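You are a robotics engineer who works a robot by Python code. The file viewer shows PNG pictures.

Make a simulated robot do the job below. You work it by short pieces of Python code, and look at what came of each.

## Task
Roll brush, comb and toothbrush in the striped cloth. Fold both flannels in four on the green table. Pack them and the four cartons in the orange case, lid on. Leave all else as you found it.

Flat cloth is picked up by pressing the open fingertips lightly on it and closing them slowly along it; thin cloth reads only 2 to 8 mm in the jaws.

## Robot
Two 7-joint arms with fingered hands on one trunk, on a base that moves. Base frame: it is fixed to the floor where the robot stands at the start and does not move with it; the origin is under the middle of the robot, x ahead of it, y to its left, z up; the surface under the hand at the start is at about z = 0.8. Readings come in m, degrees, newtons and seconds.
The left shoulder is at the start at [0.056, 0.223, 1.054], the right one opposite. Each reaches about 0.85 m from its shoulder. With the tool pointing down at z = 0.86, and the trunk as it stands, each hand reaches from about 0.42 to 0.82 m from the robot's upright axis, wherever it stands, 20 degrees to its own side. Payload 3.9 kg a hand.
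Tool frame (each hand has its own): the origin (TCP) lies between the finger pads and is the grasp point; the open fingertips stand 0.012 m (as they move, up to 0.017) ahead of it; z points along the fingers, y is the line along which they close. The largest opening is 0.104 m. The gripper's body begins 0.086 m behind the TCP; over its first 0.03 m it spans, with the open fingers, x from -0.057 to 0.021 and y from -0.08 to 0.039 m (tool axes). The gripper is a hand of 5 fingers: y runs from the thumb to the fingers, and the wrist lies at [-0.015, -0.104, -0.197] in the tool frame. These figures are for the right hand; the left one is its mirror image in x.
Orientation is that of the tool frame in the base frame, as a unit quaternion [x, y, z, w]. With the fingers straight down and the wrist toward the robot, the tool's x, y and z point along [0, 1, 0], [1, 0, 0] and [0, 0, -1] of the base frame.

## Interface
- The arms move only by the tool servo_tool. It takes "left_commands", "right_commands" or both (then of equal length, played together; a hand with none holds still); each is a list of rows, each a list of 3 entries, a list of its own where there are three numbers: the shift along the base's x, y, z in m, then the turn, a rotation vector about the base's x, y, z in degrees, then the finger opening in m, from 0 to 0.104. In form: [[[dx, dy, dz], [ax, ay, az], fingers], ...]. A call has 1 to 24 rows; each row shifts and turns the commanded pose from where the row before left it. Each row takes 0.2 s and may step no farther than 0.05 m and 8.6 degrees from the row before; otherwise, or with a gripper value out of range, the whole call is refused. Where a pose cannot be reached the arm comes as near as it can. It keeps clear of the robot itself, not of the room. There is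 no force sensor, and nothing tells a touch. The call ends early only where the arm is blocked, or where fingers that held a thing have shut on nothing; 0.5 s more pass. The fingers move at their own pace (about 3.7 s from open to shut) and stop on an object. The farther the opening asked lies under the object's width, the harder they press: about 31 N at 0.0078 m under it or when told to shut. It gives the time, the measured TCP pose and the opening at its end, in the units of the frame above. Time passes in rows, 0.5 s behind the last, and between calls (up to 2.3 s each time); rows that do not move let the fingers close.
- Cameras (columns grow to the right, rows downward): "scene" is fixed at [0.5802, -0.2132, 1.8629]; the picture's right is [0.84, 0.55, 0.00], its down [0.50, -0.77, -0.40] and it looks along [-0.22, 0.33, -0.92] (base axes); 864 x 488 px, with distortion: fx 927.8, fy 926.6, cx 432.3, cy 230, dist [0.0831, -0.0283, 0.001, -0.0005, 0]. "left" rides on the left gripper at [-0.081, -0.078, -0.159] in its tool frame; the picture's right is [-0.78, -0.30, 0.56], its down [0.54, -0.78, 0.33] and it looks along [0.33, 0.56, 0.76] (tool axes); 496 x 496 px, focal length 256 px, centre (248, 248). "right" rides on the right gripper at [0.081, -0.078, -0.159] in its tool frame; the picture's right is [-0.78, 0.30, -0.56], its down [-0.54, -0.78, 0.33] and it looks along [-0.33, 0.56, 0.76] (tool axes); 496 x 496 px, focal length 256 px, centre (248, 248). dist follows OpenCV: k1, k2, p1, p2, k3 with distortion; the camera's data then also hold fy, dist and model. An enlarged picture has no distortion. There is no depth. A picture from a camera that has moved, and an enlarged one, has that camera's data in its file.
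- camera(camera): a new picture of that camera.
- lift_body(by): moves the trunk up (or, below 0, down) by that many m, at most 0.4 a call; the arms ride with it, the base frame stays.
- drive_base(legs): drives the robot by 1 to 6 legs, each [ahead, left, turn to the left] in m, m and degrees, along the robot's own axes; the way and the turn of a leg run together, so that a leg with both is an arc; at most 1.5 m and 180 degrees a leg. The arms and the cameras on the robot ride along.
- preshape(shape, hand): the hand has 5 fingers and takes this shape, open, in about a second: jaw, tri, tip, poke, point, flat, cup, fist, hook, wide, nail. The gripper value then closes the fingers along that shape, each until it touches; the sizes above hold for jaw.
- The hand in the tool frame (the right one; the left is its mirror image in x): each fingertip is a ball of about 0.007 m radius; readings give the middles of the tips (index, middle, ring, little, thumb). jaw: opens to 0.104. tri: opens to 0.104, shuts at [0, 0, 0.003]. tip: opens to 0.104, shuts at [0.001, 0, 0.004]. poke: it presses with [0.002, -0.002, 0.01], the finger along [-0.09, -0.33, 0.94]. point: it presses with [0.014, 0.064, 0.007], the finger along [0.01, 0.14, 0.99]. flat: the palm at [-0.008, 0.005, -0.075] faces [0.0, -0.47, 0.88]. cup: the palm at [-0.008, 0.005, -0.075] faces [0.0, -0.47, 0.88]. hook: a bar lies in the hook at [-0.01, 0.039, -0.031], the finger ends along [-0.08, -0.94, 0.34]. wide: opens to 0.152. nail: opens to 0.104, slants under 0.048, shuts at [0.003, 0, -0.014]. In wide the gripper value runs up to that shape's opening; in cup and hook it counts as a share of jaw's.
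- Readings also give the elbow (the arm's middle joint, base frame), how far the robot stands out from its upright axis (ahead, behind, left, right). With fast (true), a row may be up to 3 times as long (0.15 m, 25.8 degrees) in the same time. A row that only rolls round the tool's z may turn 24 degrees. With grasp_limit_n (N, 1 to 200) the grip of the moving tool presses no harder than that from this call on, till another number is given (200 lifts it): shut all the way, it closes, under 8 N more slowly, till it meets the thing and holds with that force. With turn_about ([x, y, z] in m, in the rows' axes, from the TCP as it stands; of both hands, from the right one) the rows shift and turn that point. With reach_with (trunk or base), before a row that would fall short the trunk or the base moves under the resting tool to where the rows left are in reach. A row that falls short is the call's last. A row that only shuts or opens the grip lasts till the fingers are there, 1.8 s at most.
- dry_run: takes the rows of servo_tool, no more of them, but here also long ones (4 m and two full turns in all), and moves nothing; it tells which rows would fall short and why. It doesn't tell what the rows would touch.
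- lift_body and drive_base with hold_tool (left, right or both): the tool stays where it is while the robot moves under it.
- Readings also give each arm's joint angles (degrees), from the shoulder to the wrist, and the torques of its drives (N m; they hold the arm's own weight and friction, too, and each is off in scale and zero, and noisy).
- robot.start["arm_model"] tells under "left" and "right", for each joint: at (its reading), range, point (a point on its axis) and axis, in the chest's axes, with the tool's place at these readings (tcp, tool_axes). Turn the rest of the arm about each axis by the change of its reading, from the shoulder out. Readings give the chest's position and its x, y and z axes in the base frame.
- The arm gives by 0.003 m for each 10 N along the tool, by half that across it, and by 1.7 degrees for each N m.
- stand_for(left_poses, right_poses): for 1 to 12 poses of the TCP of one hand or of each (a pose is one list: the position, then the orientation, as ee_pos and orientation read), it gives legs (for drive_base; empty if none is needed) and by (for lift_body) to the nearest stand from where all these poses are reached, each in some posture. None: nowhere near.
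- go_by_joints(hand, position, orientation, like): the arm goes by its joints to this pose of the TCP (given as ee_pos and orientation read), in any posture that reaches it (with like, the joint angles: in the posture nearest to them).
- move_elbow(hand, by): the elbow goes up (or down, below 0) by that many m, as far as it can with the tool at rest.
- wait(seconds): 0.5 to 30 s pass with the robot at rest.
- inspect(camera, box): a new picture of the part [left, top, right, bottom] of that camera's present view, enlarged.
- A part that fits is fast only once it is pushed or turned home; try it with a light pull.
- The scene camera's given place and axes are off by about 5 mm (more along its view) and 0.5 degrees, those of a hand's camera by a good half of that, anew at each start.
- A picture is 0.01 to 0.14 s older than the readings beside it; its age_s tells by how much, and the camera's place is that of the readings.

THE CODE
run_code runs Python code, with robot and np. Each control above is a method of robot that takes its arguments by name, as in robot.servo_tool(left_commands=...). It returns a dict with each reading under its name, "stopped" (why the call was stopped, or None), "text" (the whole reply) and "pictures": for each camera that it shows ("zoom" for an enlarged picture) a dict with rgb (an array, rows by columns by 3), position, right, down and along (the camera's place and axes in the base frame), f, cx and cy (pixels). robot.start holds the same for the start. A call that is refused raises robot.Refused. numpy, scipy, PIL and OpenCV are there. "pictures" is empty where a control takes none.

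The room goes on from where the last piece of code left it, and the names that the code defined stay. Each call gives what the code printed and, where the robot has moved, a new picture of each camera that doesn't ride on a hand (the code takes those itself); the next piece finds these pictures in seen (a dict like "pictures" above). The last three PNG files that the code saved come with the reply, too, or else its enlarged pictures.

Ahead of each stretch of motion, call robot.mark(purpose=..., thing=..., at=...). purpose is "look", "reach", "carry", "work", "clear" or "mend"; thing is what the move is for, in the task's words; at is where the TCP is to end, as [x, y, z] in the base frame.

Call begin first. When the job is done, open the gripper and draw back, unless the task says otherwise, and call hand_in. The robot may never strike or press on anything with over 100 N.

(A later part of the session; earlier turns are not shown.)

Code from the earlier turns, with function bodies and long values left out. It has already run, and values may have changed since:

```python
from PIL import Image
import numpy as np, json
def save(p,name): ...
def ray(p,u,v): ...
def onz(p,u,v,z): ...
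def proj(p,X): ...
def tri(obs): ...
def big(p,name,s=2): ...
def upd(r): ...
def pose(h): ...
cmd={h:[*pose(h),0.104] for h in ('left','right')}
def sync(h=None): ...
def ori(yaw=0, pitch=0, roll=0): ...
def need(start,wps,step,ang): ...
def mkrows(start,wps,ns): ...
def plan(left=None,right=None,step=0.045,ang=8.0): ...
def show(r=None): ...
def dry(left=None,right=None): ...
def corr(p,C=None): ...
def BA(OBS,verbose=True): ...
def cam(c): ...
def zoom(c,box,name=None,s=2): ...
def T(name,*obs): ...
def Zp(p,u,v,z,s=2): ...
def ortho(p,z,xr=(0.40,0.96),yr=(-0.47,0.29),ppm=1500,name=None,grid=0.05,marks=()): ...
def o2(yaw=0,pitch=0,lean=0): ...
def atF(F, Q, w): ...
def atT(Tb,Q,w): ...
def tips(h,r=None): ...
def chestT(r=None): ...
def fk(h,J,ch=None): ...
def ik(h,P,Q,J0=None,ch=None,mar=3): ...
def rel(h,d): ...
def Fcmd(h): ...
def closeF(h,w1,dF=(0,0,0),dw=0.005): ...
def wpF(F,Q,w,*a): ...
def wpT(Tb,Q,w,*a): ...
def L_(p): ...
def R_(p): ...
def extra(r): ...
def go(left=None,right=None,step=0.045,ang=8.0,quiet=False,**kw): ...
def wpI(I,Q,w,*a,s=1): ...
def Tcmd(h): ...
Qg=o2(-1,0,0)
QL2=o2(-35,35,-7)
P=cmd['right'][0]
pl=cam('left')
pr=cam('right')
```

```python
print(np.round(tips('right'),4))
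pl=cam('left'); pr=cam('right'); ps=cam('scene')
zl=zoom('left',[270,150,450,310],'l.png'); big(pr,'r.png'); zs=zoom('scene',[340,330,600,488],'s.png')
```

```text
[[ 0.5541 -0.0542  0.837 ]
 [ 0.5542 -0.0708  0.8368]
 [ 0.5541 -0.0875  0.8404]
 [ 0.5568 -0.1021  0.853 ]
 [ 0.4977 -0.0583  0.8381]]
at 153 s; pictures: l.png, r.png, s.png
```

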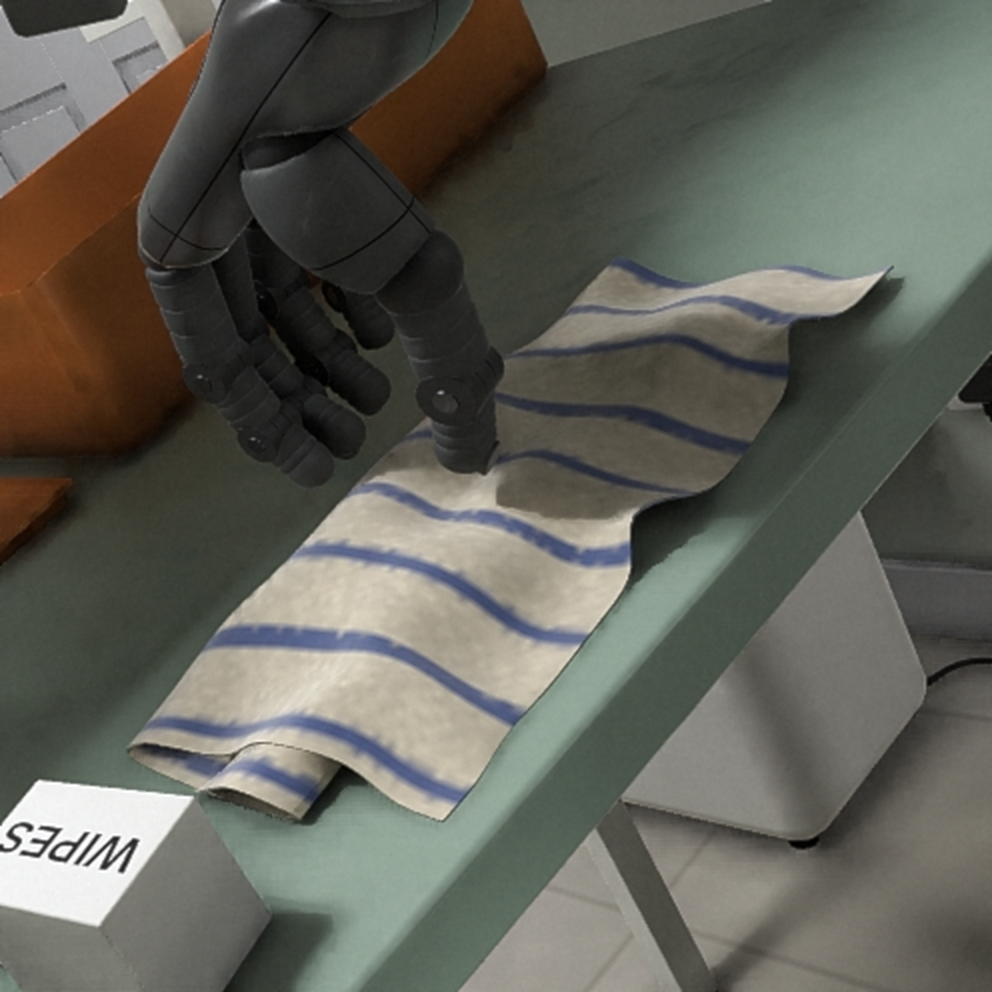

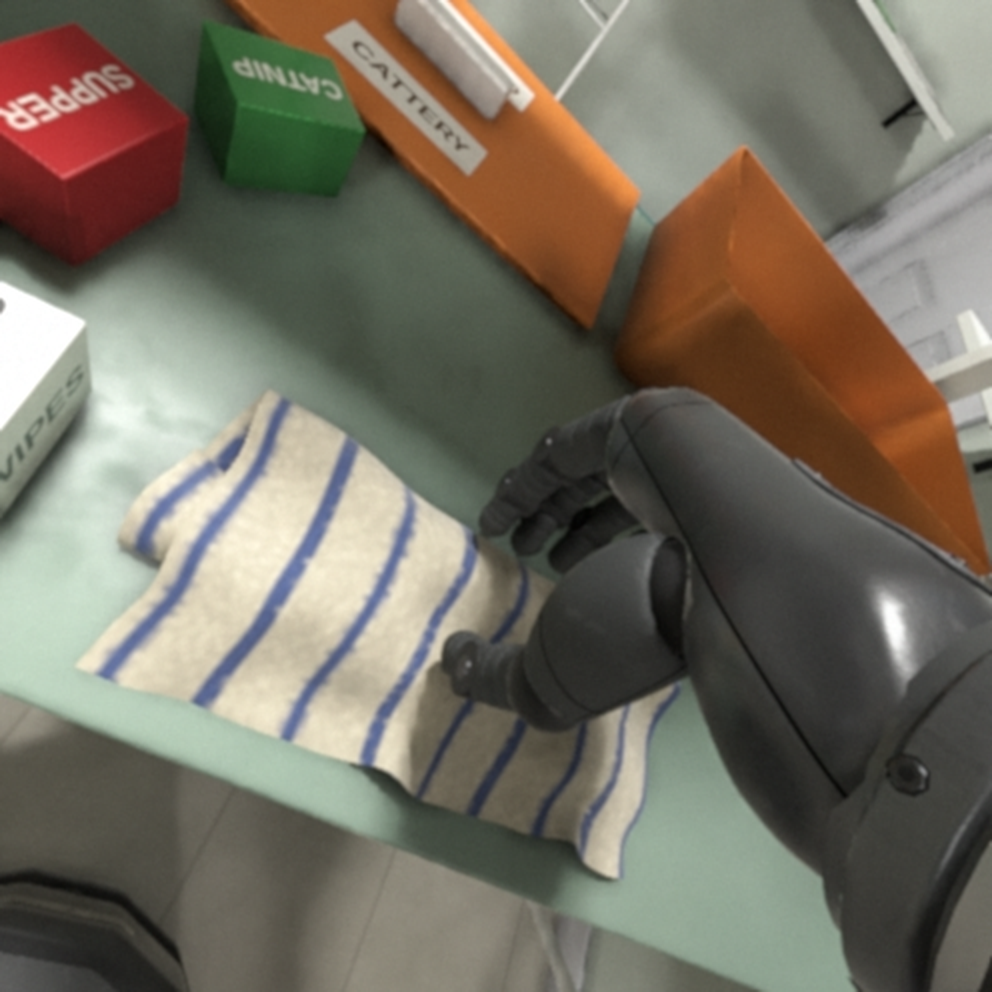

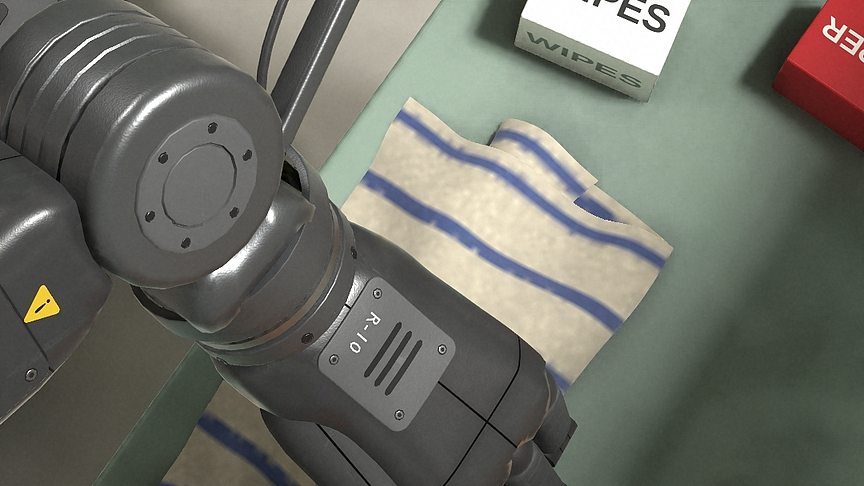

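```python
Qg=o2(-1,0.7,0)
robot.mark(purpose='mend',thing='striped cloth roll',at=[0.526,-0.058,0.811])
go(right=[(np.array([0.526,-0.058,0.836]),Qg,0.078,0.05,3),(np.array([0.526,-0.058,0.818]),Qg,0.078,0.01),(np.array([0.526,-0.058,0.8108]),Qg,0.078,0.005)],quiet=True)
print(np.round(tips('right'),4))
P=cmd['right'][0]
r=go(right=[(P,Qg,0.068),(P,Qg,0.058),(P,Qg,0.05),(P,Qg,0.044)],grasp_limit_n=8,quiet=True)
print(r['right_gripper'] if 'right_gripper' in r else [k for k in r.keys()]); print(np.round(tips('right'),4))
robot.mark(purpose='carry',thing='striped cloth roll',at=[0.655,-0.322,0.811])
r=go(right=[(np.array([0.536,-0.066,0.8108]),Qg,0.044,0.007),(np.array([0.575,-0.12,0.8108]),Qg,0.044,0.014)])
print(np.round(tips('right'),4))
pl=cam('left'); pr=cam('right'); ps=cam('scene')
zl=zoom('left',[260,130,440,290],'l.png'); big(pr,'r.png')
```

```text
[[ 0.5726 -0.0529  0.8077]
 [ 0.5727 -0.0699  0.8087]
 [ 0.5719 -0.0865  0.8133]
 [ 0.5692 -0.1007  0.8257]
 [ 0.4794 -0.0576  0.8084]]
['stopped', 'text', 't', 'left_ee_pos', 'left_orientation', 'left_width', 'left_shape', 'left_fingertips', 'left_joint angles', 'left_joint torques', 'left_elbow', 'right_ee_pos', 'right_orientation', 'right_width', 'right_shape', 'right_fingertips', 'right_joint angles', 'right_joint torques', 'right_elbow', "right joints allow a turn about the tool's z of", 'trunk travel left (down, up)', 'robot x, y, heading', 'stands out', 'chest position', 'chest axes', 'pictures']
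[[ 0.5614 -0.0518  0.8095]
 [ 0.562  -0.0692  0.8098]
 [ 0.5573 -0.0859  0.8129]
 [ 0.5582 -0.1016  0.8248]
 [ 0.4925 -0.0573  0.8094]]
left [0.3985 0.163  0.9299] err mm [-1.5  3.  -0.1] deg [-0.2 -0.2  0.1] w 0.0581 J [59.1, 87.4, -87.1, 133.2, -41.7, -9.4, 117.6] elb [0.065, 0.509, 1.144]
right [ 0.5742 -0.119   0.8131] err mm [-0.8  1.   2.3] deg [0.1 0.1 0.1] w 0.0534 J [75.1, 26.8, -92.6, 89.4, 37.0, -66.7, 76.7] elb [0.322, -0.393, 1.07]
t 158.4 base [0.0118, -0.0417, -0.2] chest [-0.0045, -0.0385, 1.1636]
[[ 0.6098 -0.1131  0.8098]
 [ 0.6095 -0.1305  0.8104]
 [ 0.6049 -0.1471  0.8124]
 [ 0.6046 -0.1626  0.825 ]
 [ 0.5412 -0.1174  0.8091]]
at 159 s; pictures: scene, l.png, r.png
```

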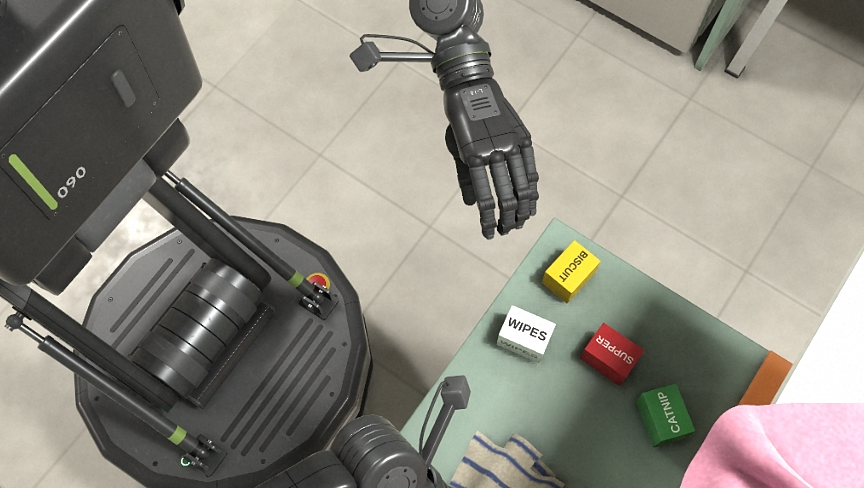

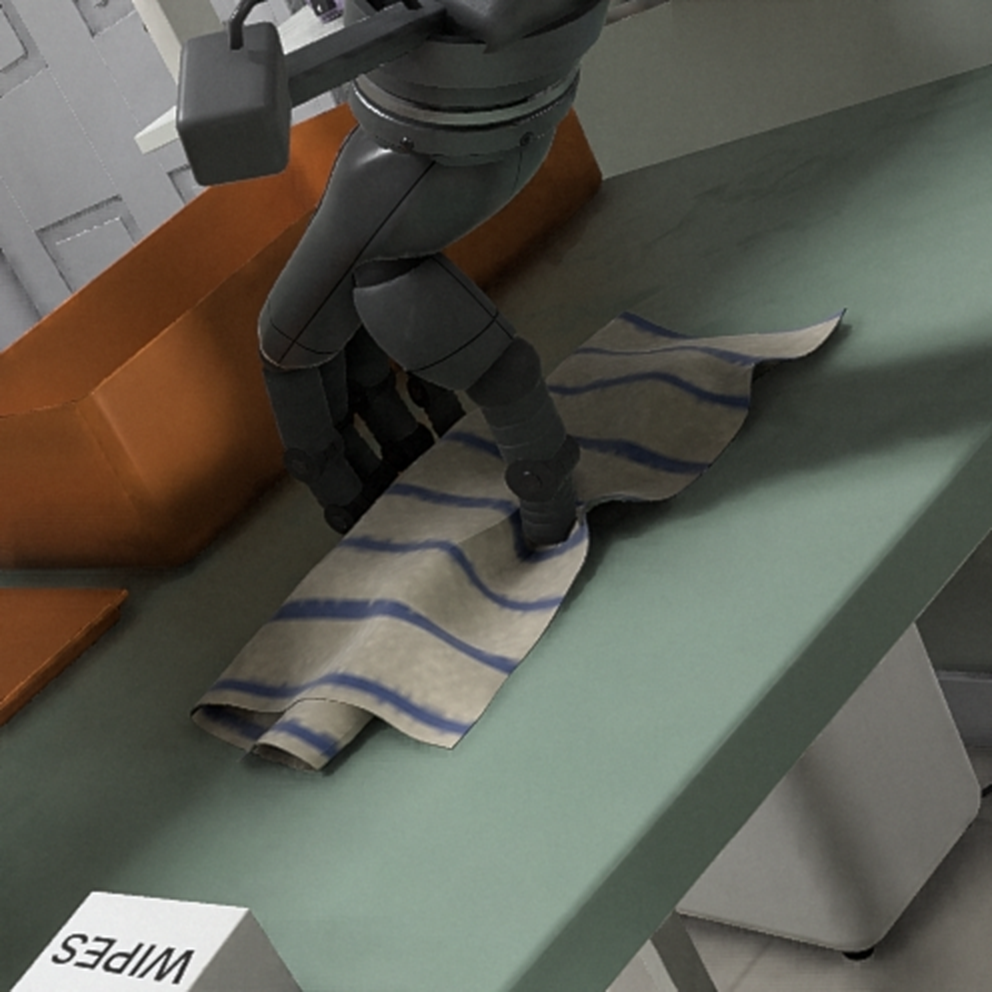

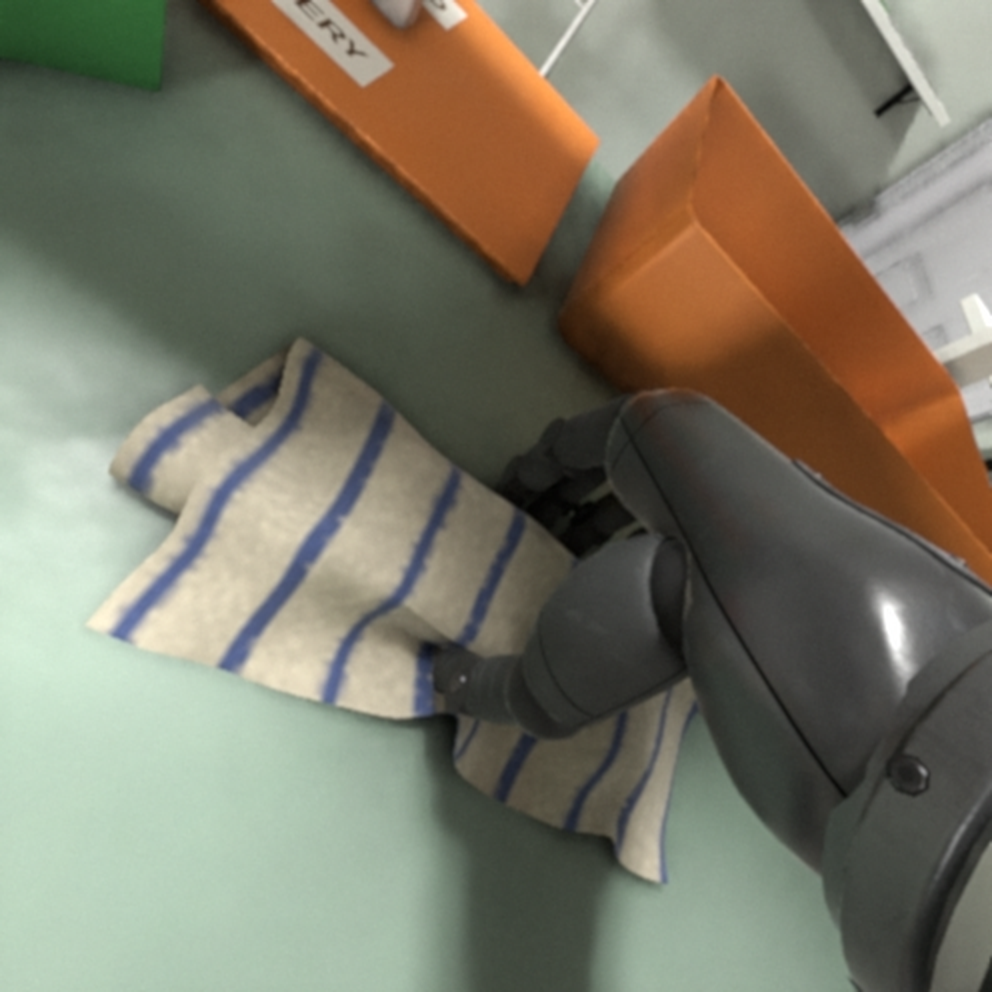

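```python
pr0=pr; P0=pose('right')[0]
r=go(right=[(np.array([0.615,-0.20,0.8108]),Qg,0.044,0.016)])
print(np.round(tips('right'),4))
pl=cam('left'); pr=cam('right')
P1=pose('right')[0]
a=ortho(pr0,0.812,(P0[0]-0.09,P0[0]+0.06),(P0[1]-0.16,P0[1]+0.16),3000,None,0); b=ortho(pr,0.812,(P1[0]-0.09,P1[0]+0.06),(P1[1]-0.16,P1[1]+0.16),3000,None,0)
I=Image.new('RGB',(a.width,a.height*2)); I.paste(a,(0,0)); I.paste(b,(0,a.height)); I.save('o.png')
zl=zoom('left',[260,130,420,270],'l.png')
```

```text
left [0.3987 0.1629 0.93  ] err mm [-1.3  2.9  0. ] deg [-0.2 -0.2  0.1] w 0.0581 J [59.1, 87.4, -87.1, 133.1, -42.0, -9.4, 117.8] elb [0.065, 0.509, 1.144]
right [ 0.6153 -0.1988  0.8132] err mm [0.3 1.2 2.4] deg [0.  0.1 0.1] w 0.0524 J [76.1, 33.7, -92.0, 82.8, 42.6, -56.9, 65.8] elb [0.307, -0.428, 1.081]
t 160.2 base [0.0118, -0.0417, -0.2] chest [-0.0044, -0.0389, 1.1638]
[[ 0.6502 -0.1934  0.8093]
 [ 0.6506 -0.2103  0.8106]
 [ 0.6445 -0.2268  0.8128]
 [ 0.6458 -0.242   0.8259]
 [ 0.5823 -0.1972  0.8091]]
at 162 s; pictures: scene, o.png, l.png
```

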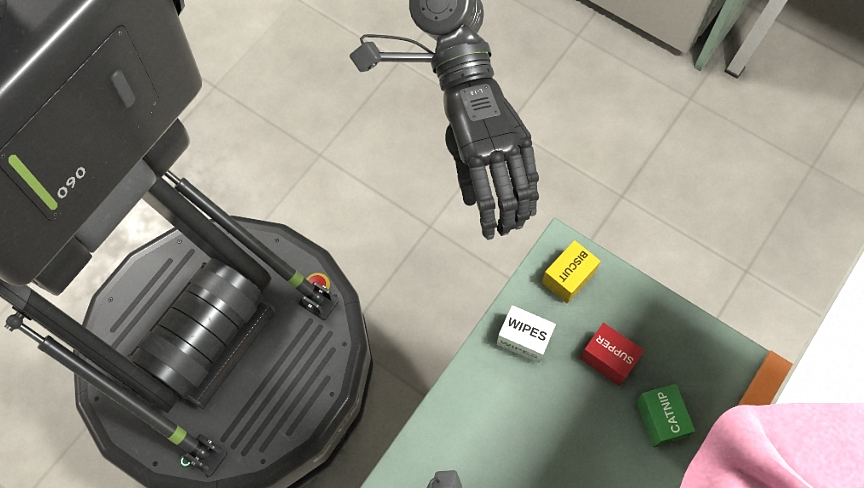

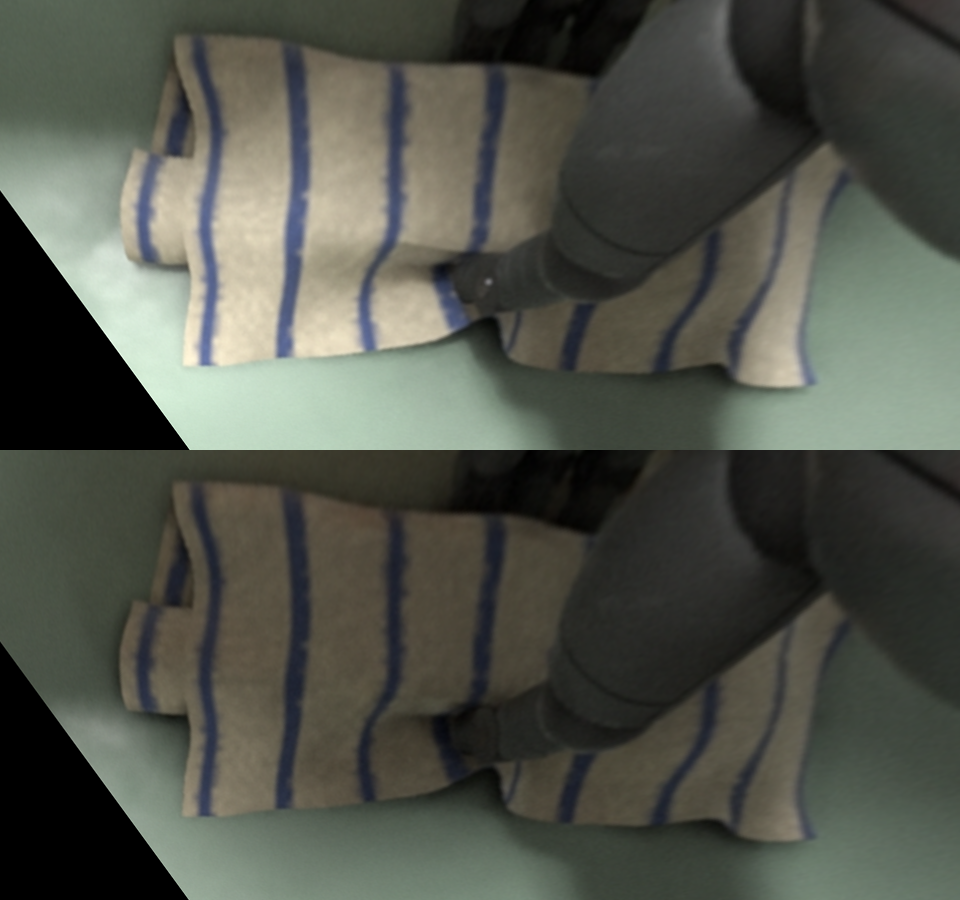

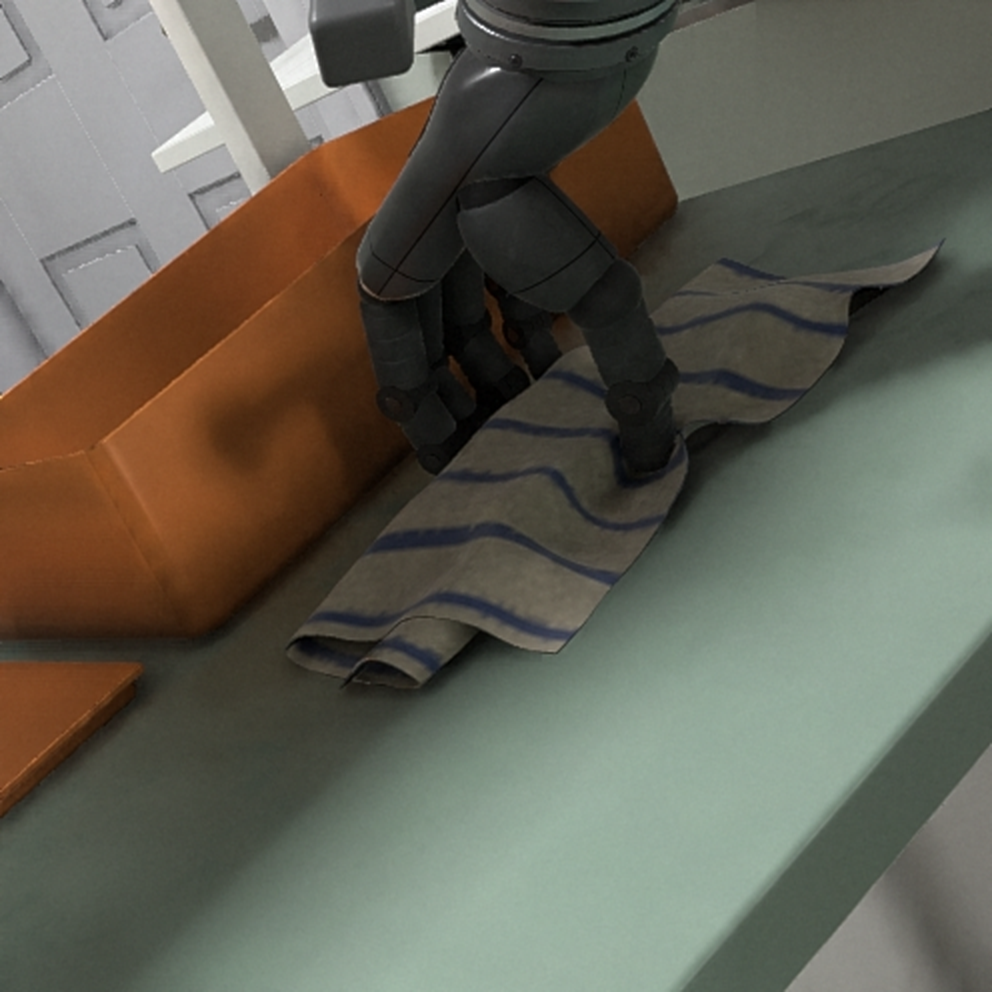

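```python
Qg2=o2(-2,0.7,0)
r=go(right=[(np.array([0.650,-0.305,0.8108]),Qg2,0.044,0.018),(np.array([0.653,-0.322,0.8108]),Qg2,0.044,0.009)],quiet=True)
print(np.round(tips('right'),4))
robot.mark(purpose='clear',thing='striped cloth roll',at=[0.64,-0.31,0.89])
r=go(right=[(np.array([0.652,-0.322,0.8125]),Qg2,0.062),(np.array([0.651,-0.322,0.82]),Qg2,0.068),(np.array([0.649,-0.322,0.845]),Qg2,0.068,0.014),(np.array([0.625,-0.305,0.895]),o2(-2,8,0),0.068,0.03)])
pl=cam('left'); pr=cam('right')
big(pr,'r.png'); zl=zoom('left',[290,110,430,240],'l.png')
ps=cam('scene'); zs=zoom('scene',[660,330,864,488],'s.png')
```

```text
[[ 0.6882 -0.3165  0.8094]
 [ 0.6882 -0.3334  0.8106]
 [ 0.6819 -0.3497  0.8128]
 [ 0.6829 -0.365   0.8259]
 [ 0.6202 -0.319   0.8091]]
left [0.3991 0.1624 0.9299] err mm [-0.9  2.4 -0.1] deg [-0.2 -0.2  0.1] w 0.0581 J [59.4, 87.6, -87.1, 133.3, -40.9, -9.3, 117.0] elb [0.065, 0.51, 1.143]
right [ 0.6256 -0.3055  0.895 ] err mm [ 0.6 -0.5  0. ] deg [-0.  -0.1 -0. ] w 0.0693 J [81.9, 50.0, -89.3, 91.5, 44.9, -53.2, 59.0] elb [0.257, -0.501, 1.118]
t 169.3 base [0.0118, -0.0417, -0.2] chest [-0.0035, -0.0395, 1.1624]
at 169 s; pictures: scene, r.png, l.png, s.png
```

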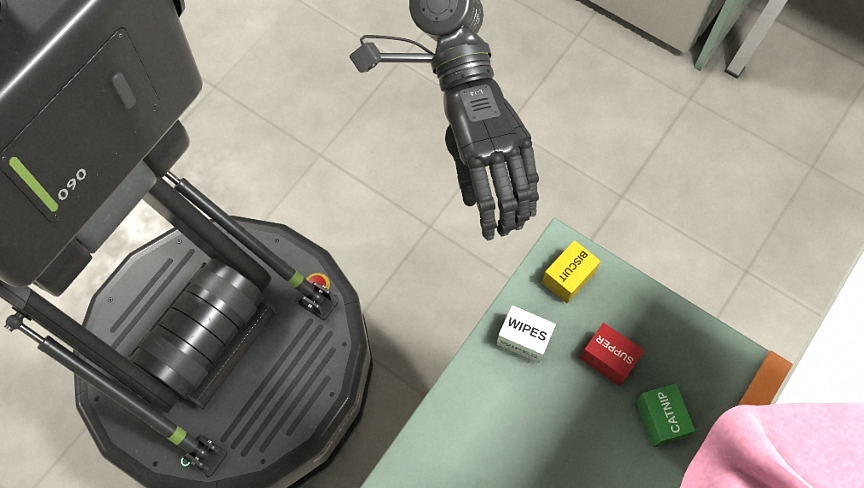

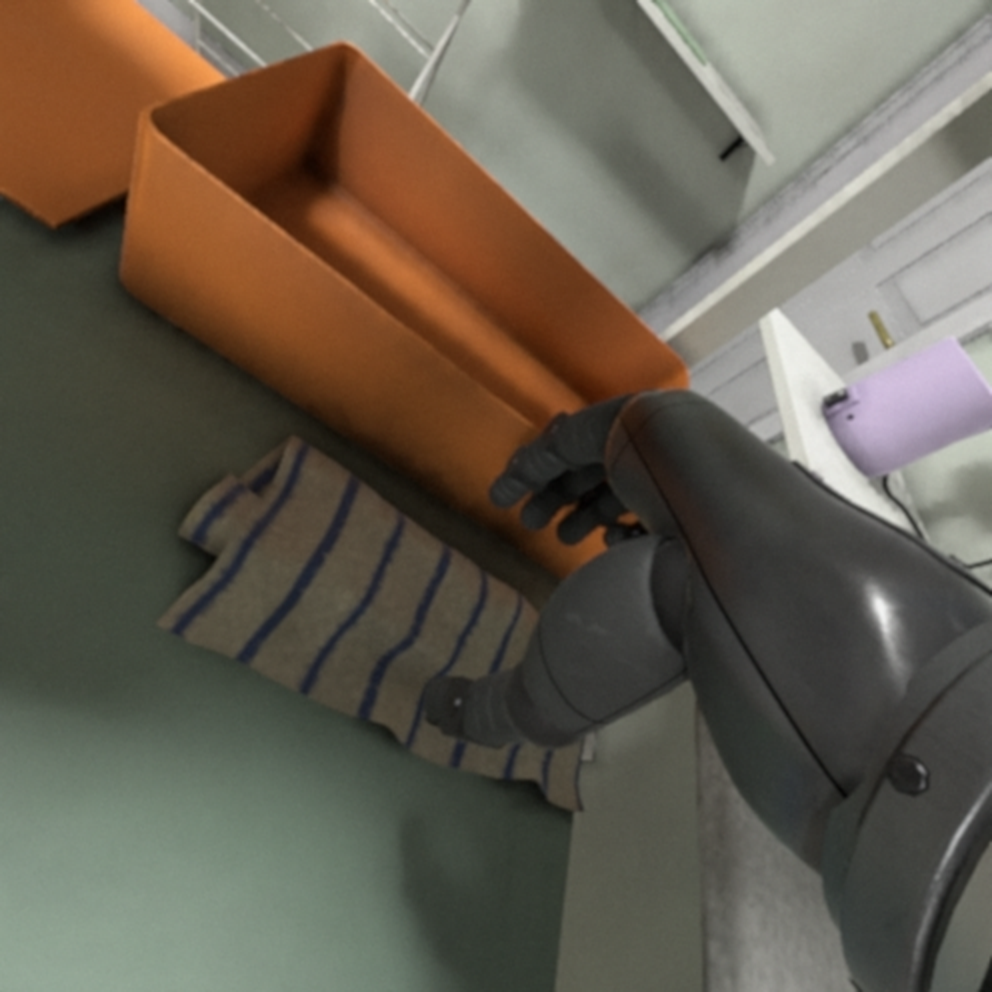

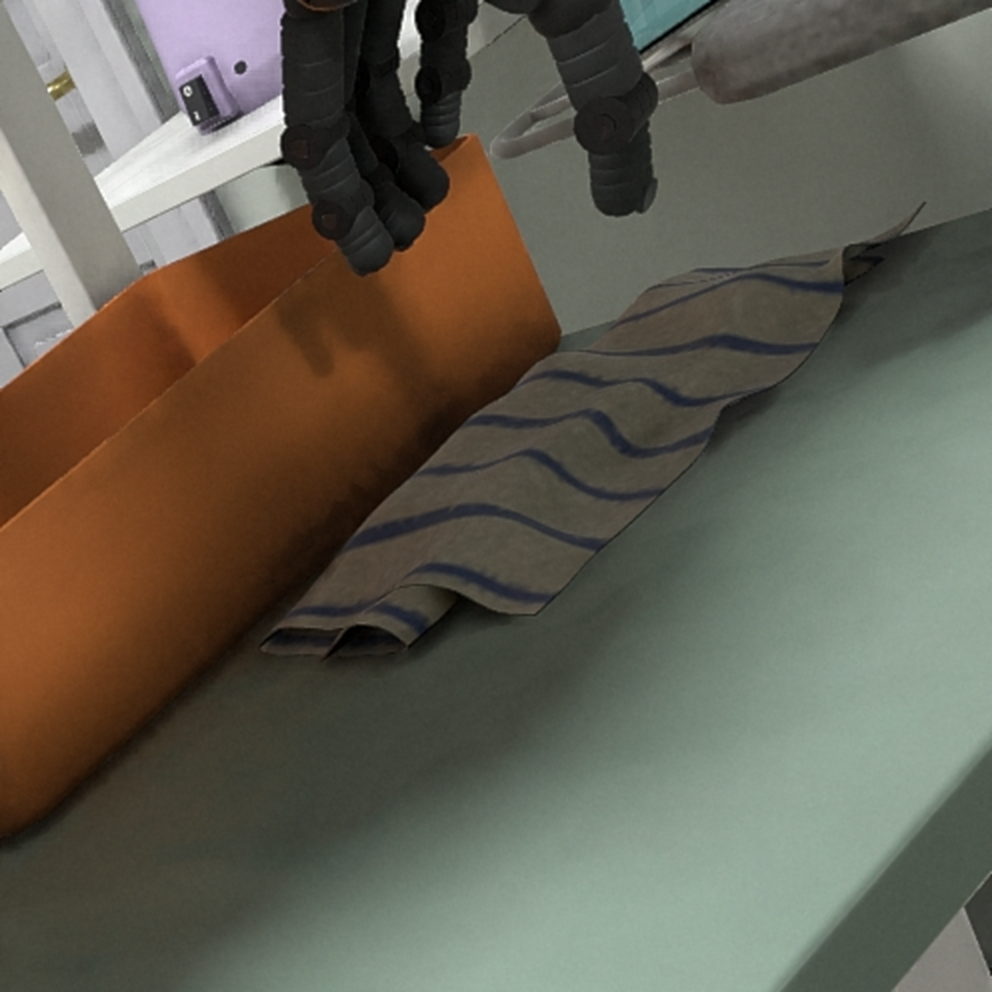

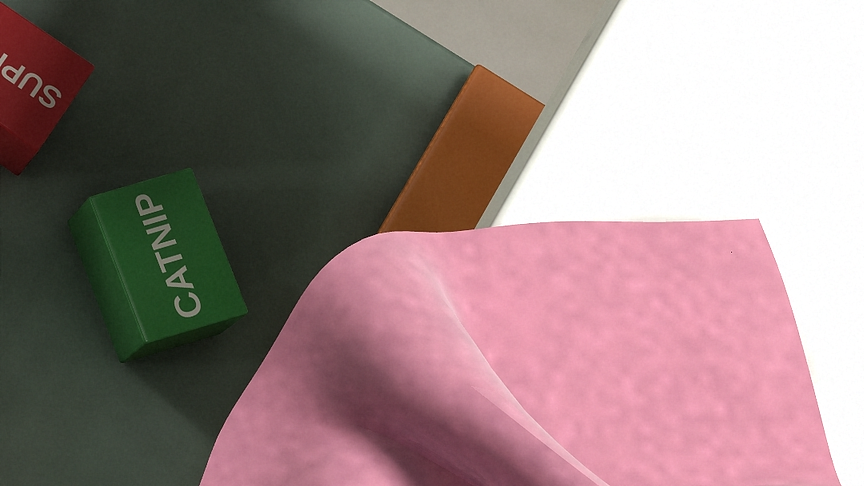

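```python
L=[(np.array([0.47,0.14,1.10]),o2(-22,42,-7),0.05),(np.array([0.585,0.10,1.27]),o2(-10,48,-7),0.05)]
Rr=[(np.array([0.57,-0.22,1.08]),o2(5,30,4),0.06),(np.array([0.585,-0.125,1.255]),o2(10,52,7),0.05)]
dry(left=L,right=Rr)
```

```text
every row is in reach
left fingertips at the last pose, as now bent (base frame): [[0.609, 0.091, 1.295], [0.614, 0.107, 1.294], [0.616, 0.124, 1.296], [0.612, 0.142, 1.303], [0.561, 0.105, 1.24]]
right fingertips at the last pose, as now bent (base frame): [[0.611, -0.115, 1.285], [0.616, -0.131, 1.284], [0.618, -0.148, 1.286], [0.613, -0.166, 1.293], [0.561, -0.13, 1.219]]
at 169 s; pictures: scene
```

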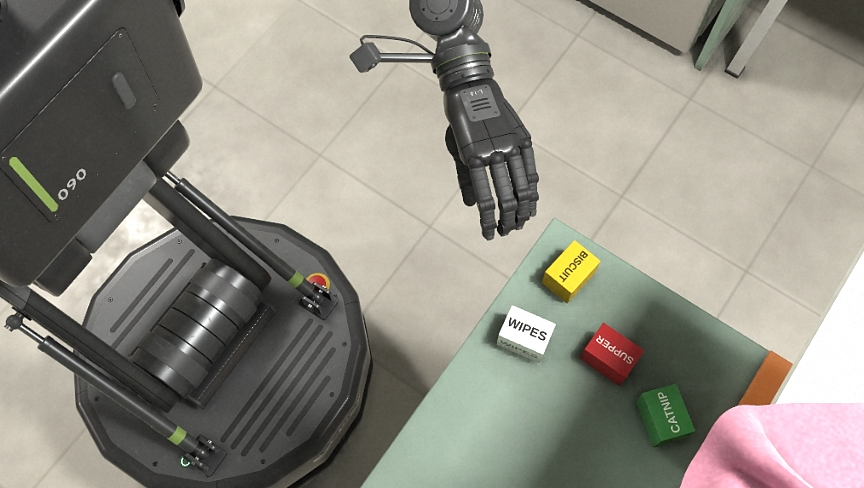

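```python
robot.mark(purpose='reach',thing='pink flannel',at=[0.585,-0.125,1.255])
go(left=L,right=Rr)
pl=cam('left'); pr=cam('right'); ps=cam('scene')
big(pl,'l.png'); big(pr,'r.png'); print(pl['position'],pr['position'])
```

```text
left [0.5845 0.1022 1.2691] err mm [-0.5  2.2 -0.9] deg [ 0.  -0.2  0.2] w 0.0498 J [108.4, 52.0, -78.3, 113.7, 38.6, -54.5, 69.0] elb [0.243, 0.429, 1.224]
right [ 0.586  -0.1263  1.2539] err mm [ 1.  -1.3 -1.1] deg [0.2 0.4 0.3] w 0.0496 J [100.7, 43.8, -74.0, 115.2, 26.0, -60.5, 74.5] elb [0.282, -0.476, 1.201]
t 172.3 base [0.0118, -0.0417, -0.2] chest [-0.0031, -0.0396, 1.1629]
[0.3993 0.0713 1.3235] [ 0.3986 -0.0984  1.2967]
at 172 s; pictures: scene, l.png, r.png
```

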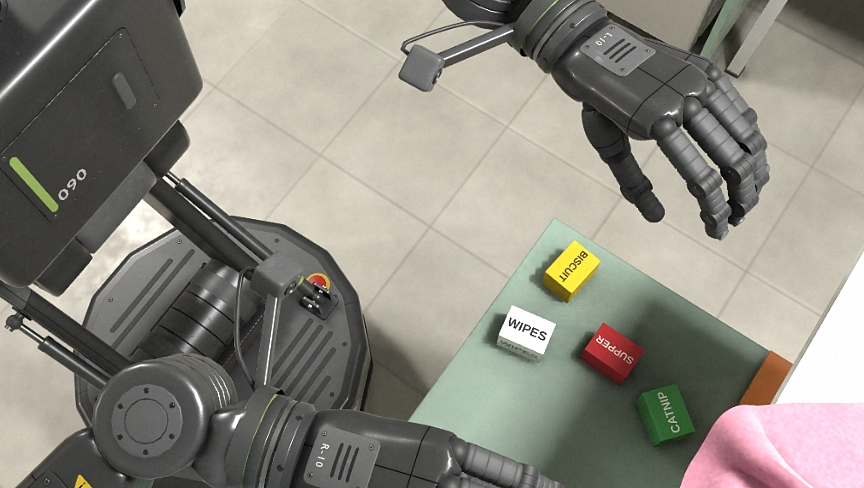

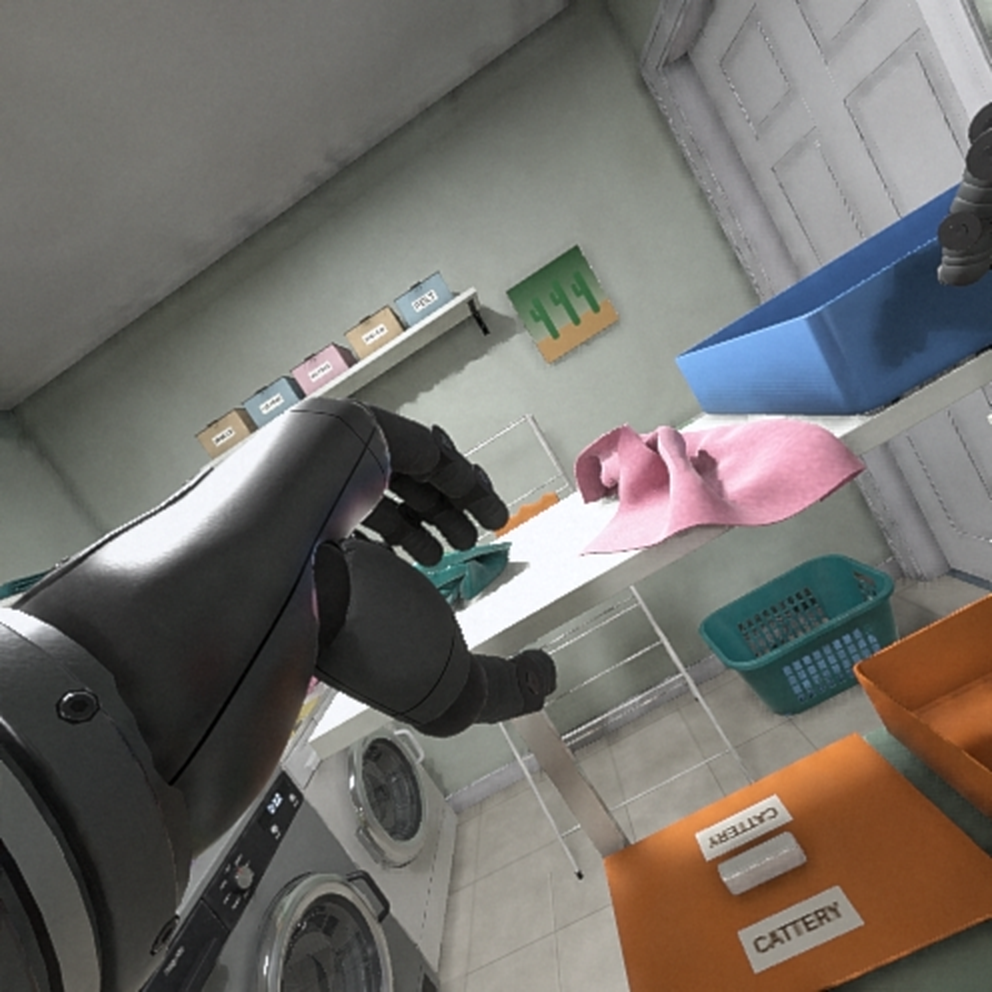

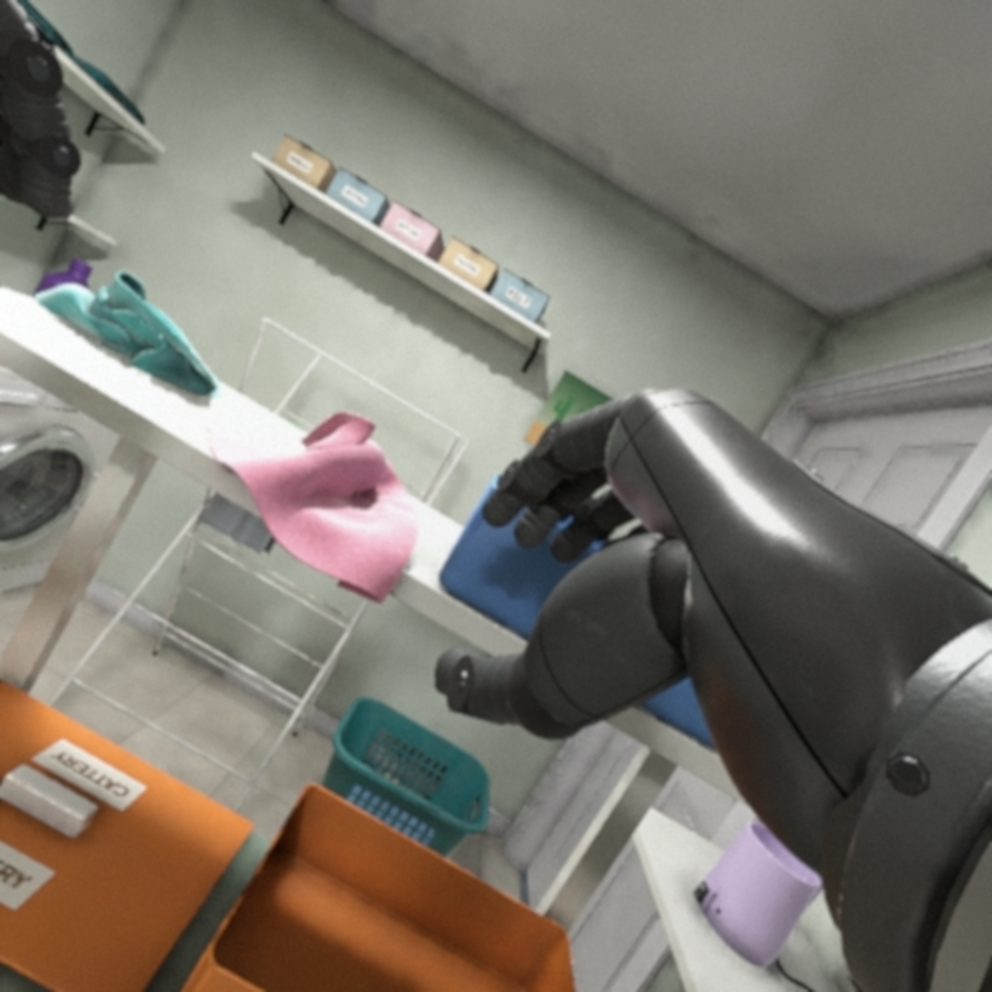

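```python
pl_s1,pr_s1=pl,pr
zl=zoom('left',[280,170,445,335],'l.png'); zr=zoom('right',[95,185,225,315],'r.png'); zt=zoom('right',[10,110,120,220],'t.png')
zt_s1=zt
```

```text
at 172 s; pictures: l.png, r.png, t.png
```

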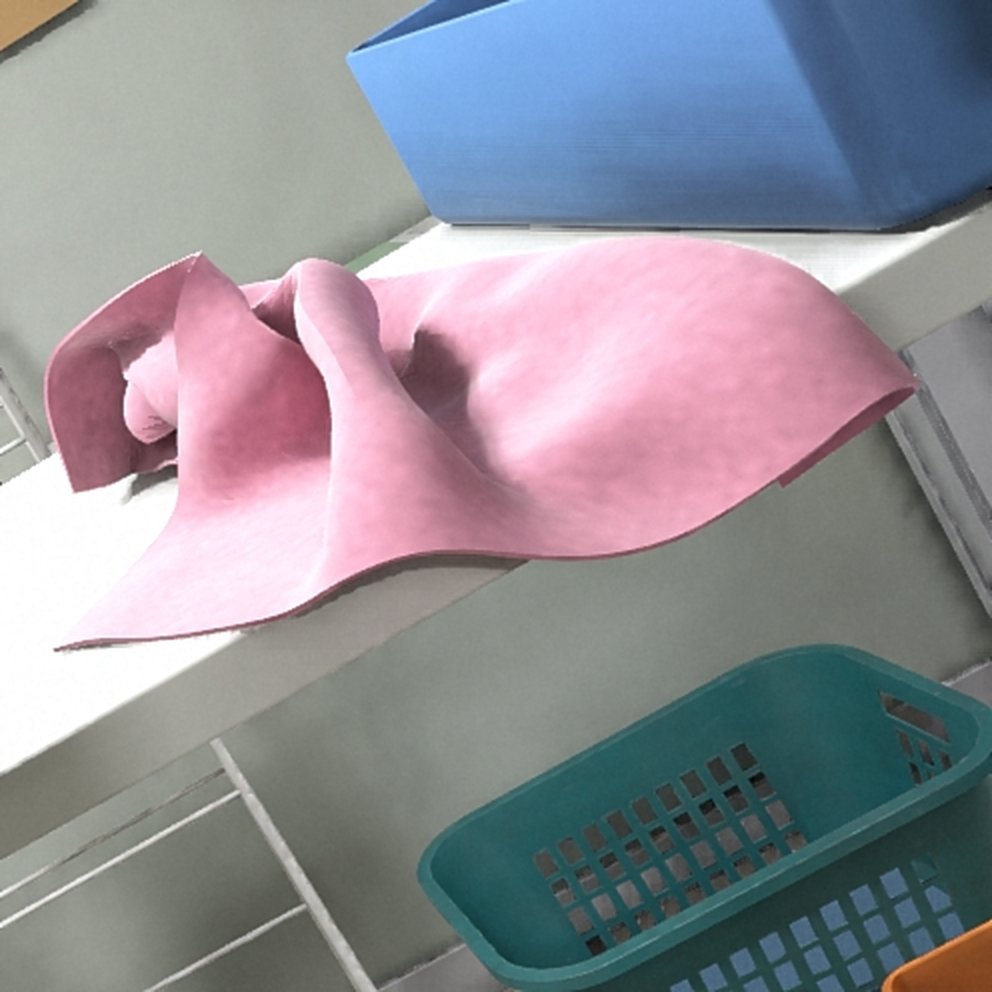

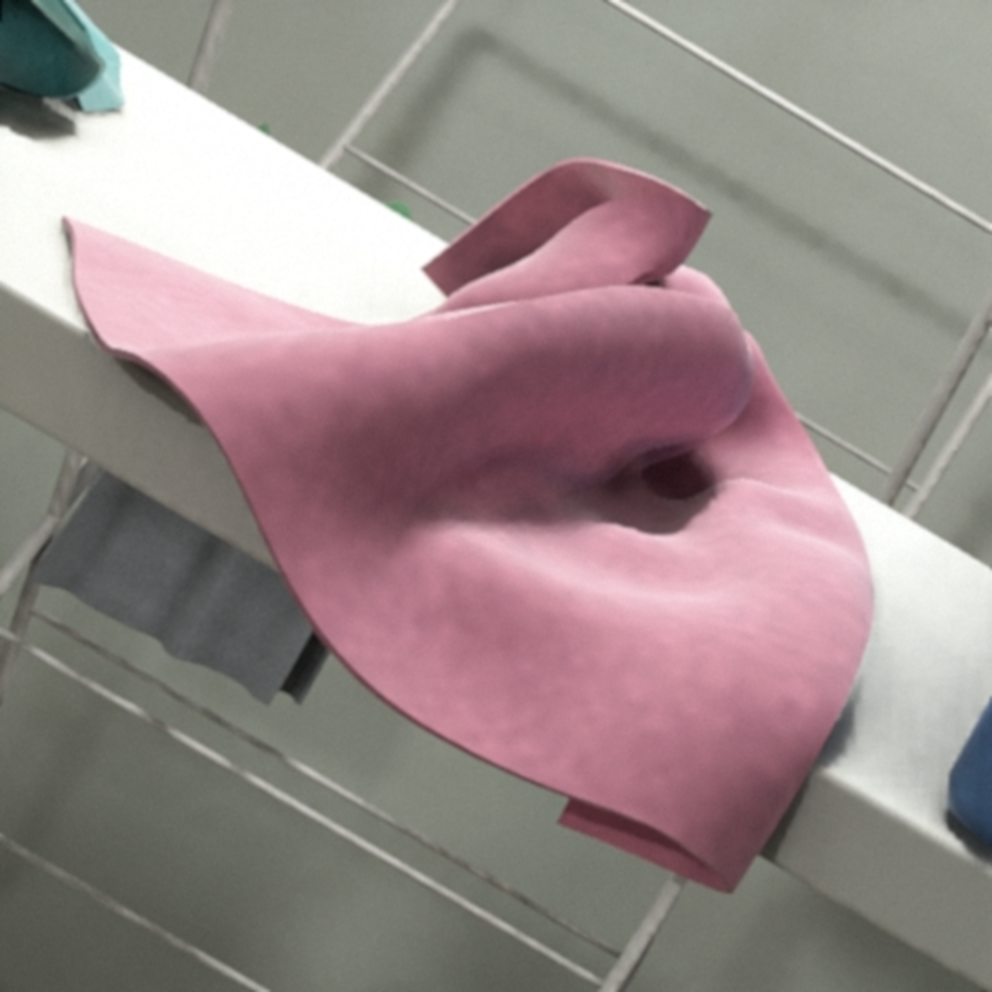

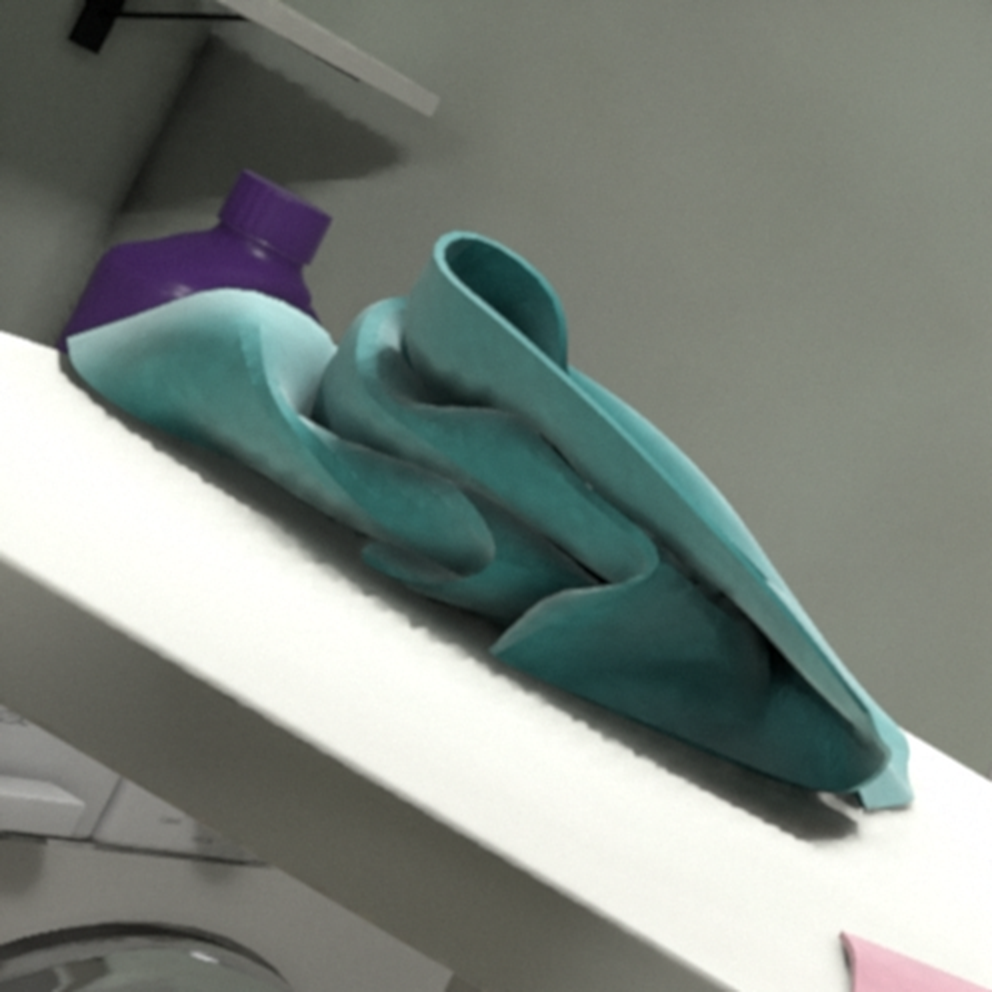

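```python
A=T('left corner',(zl,55,650,2),(zr,64,217,2))
Bf=T('fold corner',(zl,918,388,2),(zr,733,891,2))
Bc=T('true corner',(zl,782,487,2),(zr,560,823,2))
C1=T('far corner',(zl,75,491,2),(zr,423,270,2))
C2=T('peak',(zl,201,253,2),(zr,711,213,2))
# edge curve by epipolar matching
def curve3d(pa,ca,pb,cb,s=2):
    qa,qb=corr(pa),corr(pb); cb=np.array(cb,float); ca=np.array(ca,float)
    dense=np.concatenate([np.linspace(cb[i],cb[i+1],30) for i in range(len(cb)-1)])
    out=[]
    for u,v in ca:
        best=None
        for ub,vb in dense:
            X,e=tri([(qa,u/s,v/s),(qb,ub/s,vb/s)]); ee=sum(np.linalg.norm(x) for x in e)
            if best is None or ee<best[0]: best=(ee,X)
        out.append(best[1]); print((u,v),np.round(best[1],4),round(best[0],2))
    return np.array(out)
E=curve3d(zl,[(55,650),(150,640),(250,623),(330,587),(400,555),(470,551),(560,558),(650,547),(730,510),(800,455),(860,410),(910,385)],
          zr,[(64,217),(74,260),(80,305),(100,342),(135,358),(185,395),(225,455),(265,535),(310,625),(370,688),(450,742),(560,793),(650,825),(700,857),(733,891)])
print('len',np.linalg.norm(np.diff(E,axis=0),axis=1).sum(), np.linalg.norm(Bf-Bc))
for u,v in [(0,775),(240,632),(860,280),(990,195)]: print('shelf L',Zp(zl,u,v,1.213))
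for u,v in [(0,287),(85,335),(820,768),(990,870)]: print('shelf R',Zp(zr,u,v,1.213))
print('blue',T('blue near-left bottom',(zl,890,228,2),(pr,441,582,2)))
```

```text
left corner [0.7552 0.0712 1.2117] [[0.7, 1.7], [1.8, -1.7]]
fold corner [ 0.6888 -0.094   1.19  ] [[0.9, 1.7], [1.6, -1.9]]
true corner [ 0.6941 -0.0659  1.1839] [[1.1, 1.9], [1.9, -2.2]]
far corner [0.8488 0.0414 1.2207] [[0.8, 1.9], [1.8, -2.0]]
peak [ 0.8073 -0.0164  1.2679] [[0.4, 1.1], [1.0, -1.2]]
(np.float64(55.0), np.float64(650.0)) [0.7552 0.0712 1.2117] 4.31
(np.float64(150.0), np.float64(640.0)) [0.7246 0.0524 1.2132] 0.24
(np.float64(250.0), np.float64(623.0)) [0.6965 0.0354 1.2153] 0.1
(np.float64(330.0), np.float64(587.0)) [0.6684 0.0233 1.2238] 0.24
(np.float64(400.0), np.float64(555.0)) [0.6481 0.0144 1.2299] 0.2
(np.float64(470.0), np.float64(551.0)) [ 0.6675 -0.001   1.2166] 0.1
(np.float64(560.0), np.float64(558.0)) [ 0.6713 -0.0152  1.2053] 0.1
(np.float64(650.0), np.float64(547.0)) [ 0.6612 -0.0263  1.2031] 0.1
(np.float64(730.0), np.float64(510.0)) [ 0.6383 -0.0313  1.2123] 0.1
(np.float64(800.0), np.float64(455.0)) [ 0.6118 -0.0319  1.2265] 0.1
(np.float64(860.0), np.float64(410.0)) [ 0.5942 -0.0325  1.2358] 0.24
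(np.float64(910.0), np.float64(385.0)) [ 0.5856 -0.0346  1.2392] 0.24
len 0.27018762638977784 0.02921772465463799
shelf L [0.7009 0.0942 1.213 ]
shelf L [0.7012 0.0375 1.213 ]
shelf L [ 0.6939 -0.0966  1.213 ]
shelf L [ 0.6975 -0.1271  1.213 ]
shelf R [0.6893 0.0429 1.213 ]
shelf R [0.6899 0.0293 1.213 ]
shelf R [ 0.6864 -0.0957  1.213 ]
shelf R [ 0.6848 -0.1253  1.213 ]
blue near-left bottom [ 0.7145 -0.1182  1.2109] [[0.5, 1.0], [0.2, -0.3]]
blue [ 0.7145 -0.1182  1.2109]
at 172 s; pictures: none, as the robot has not moved
```

```python
zs=zoom('scene',[700,240,864,420],'s.png'); print(zs['rgb'].shape)
zl2=zoom('left',[215,255,335,375],'l.png')
zs2=zoom('scene',[660,370,864,488],'s2.png')
```

```text
(486, 864, 3)
at 172 s; pictures: s.png, l.png, s2.png
```

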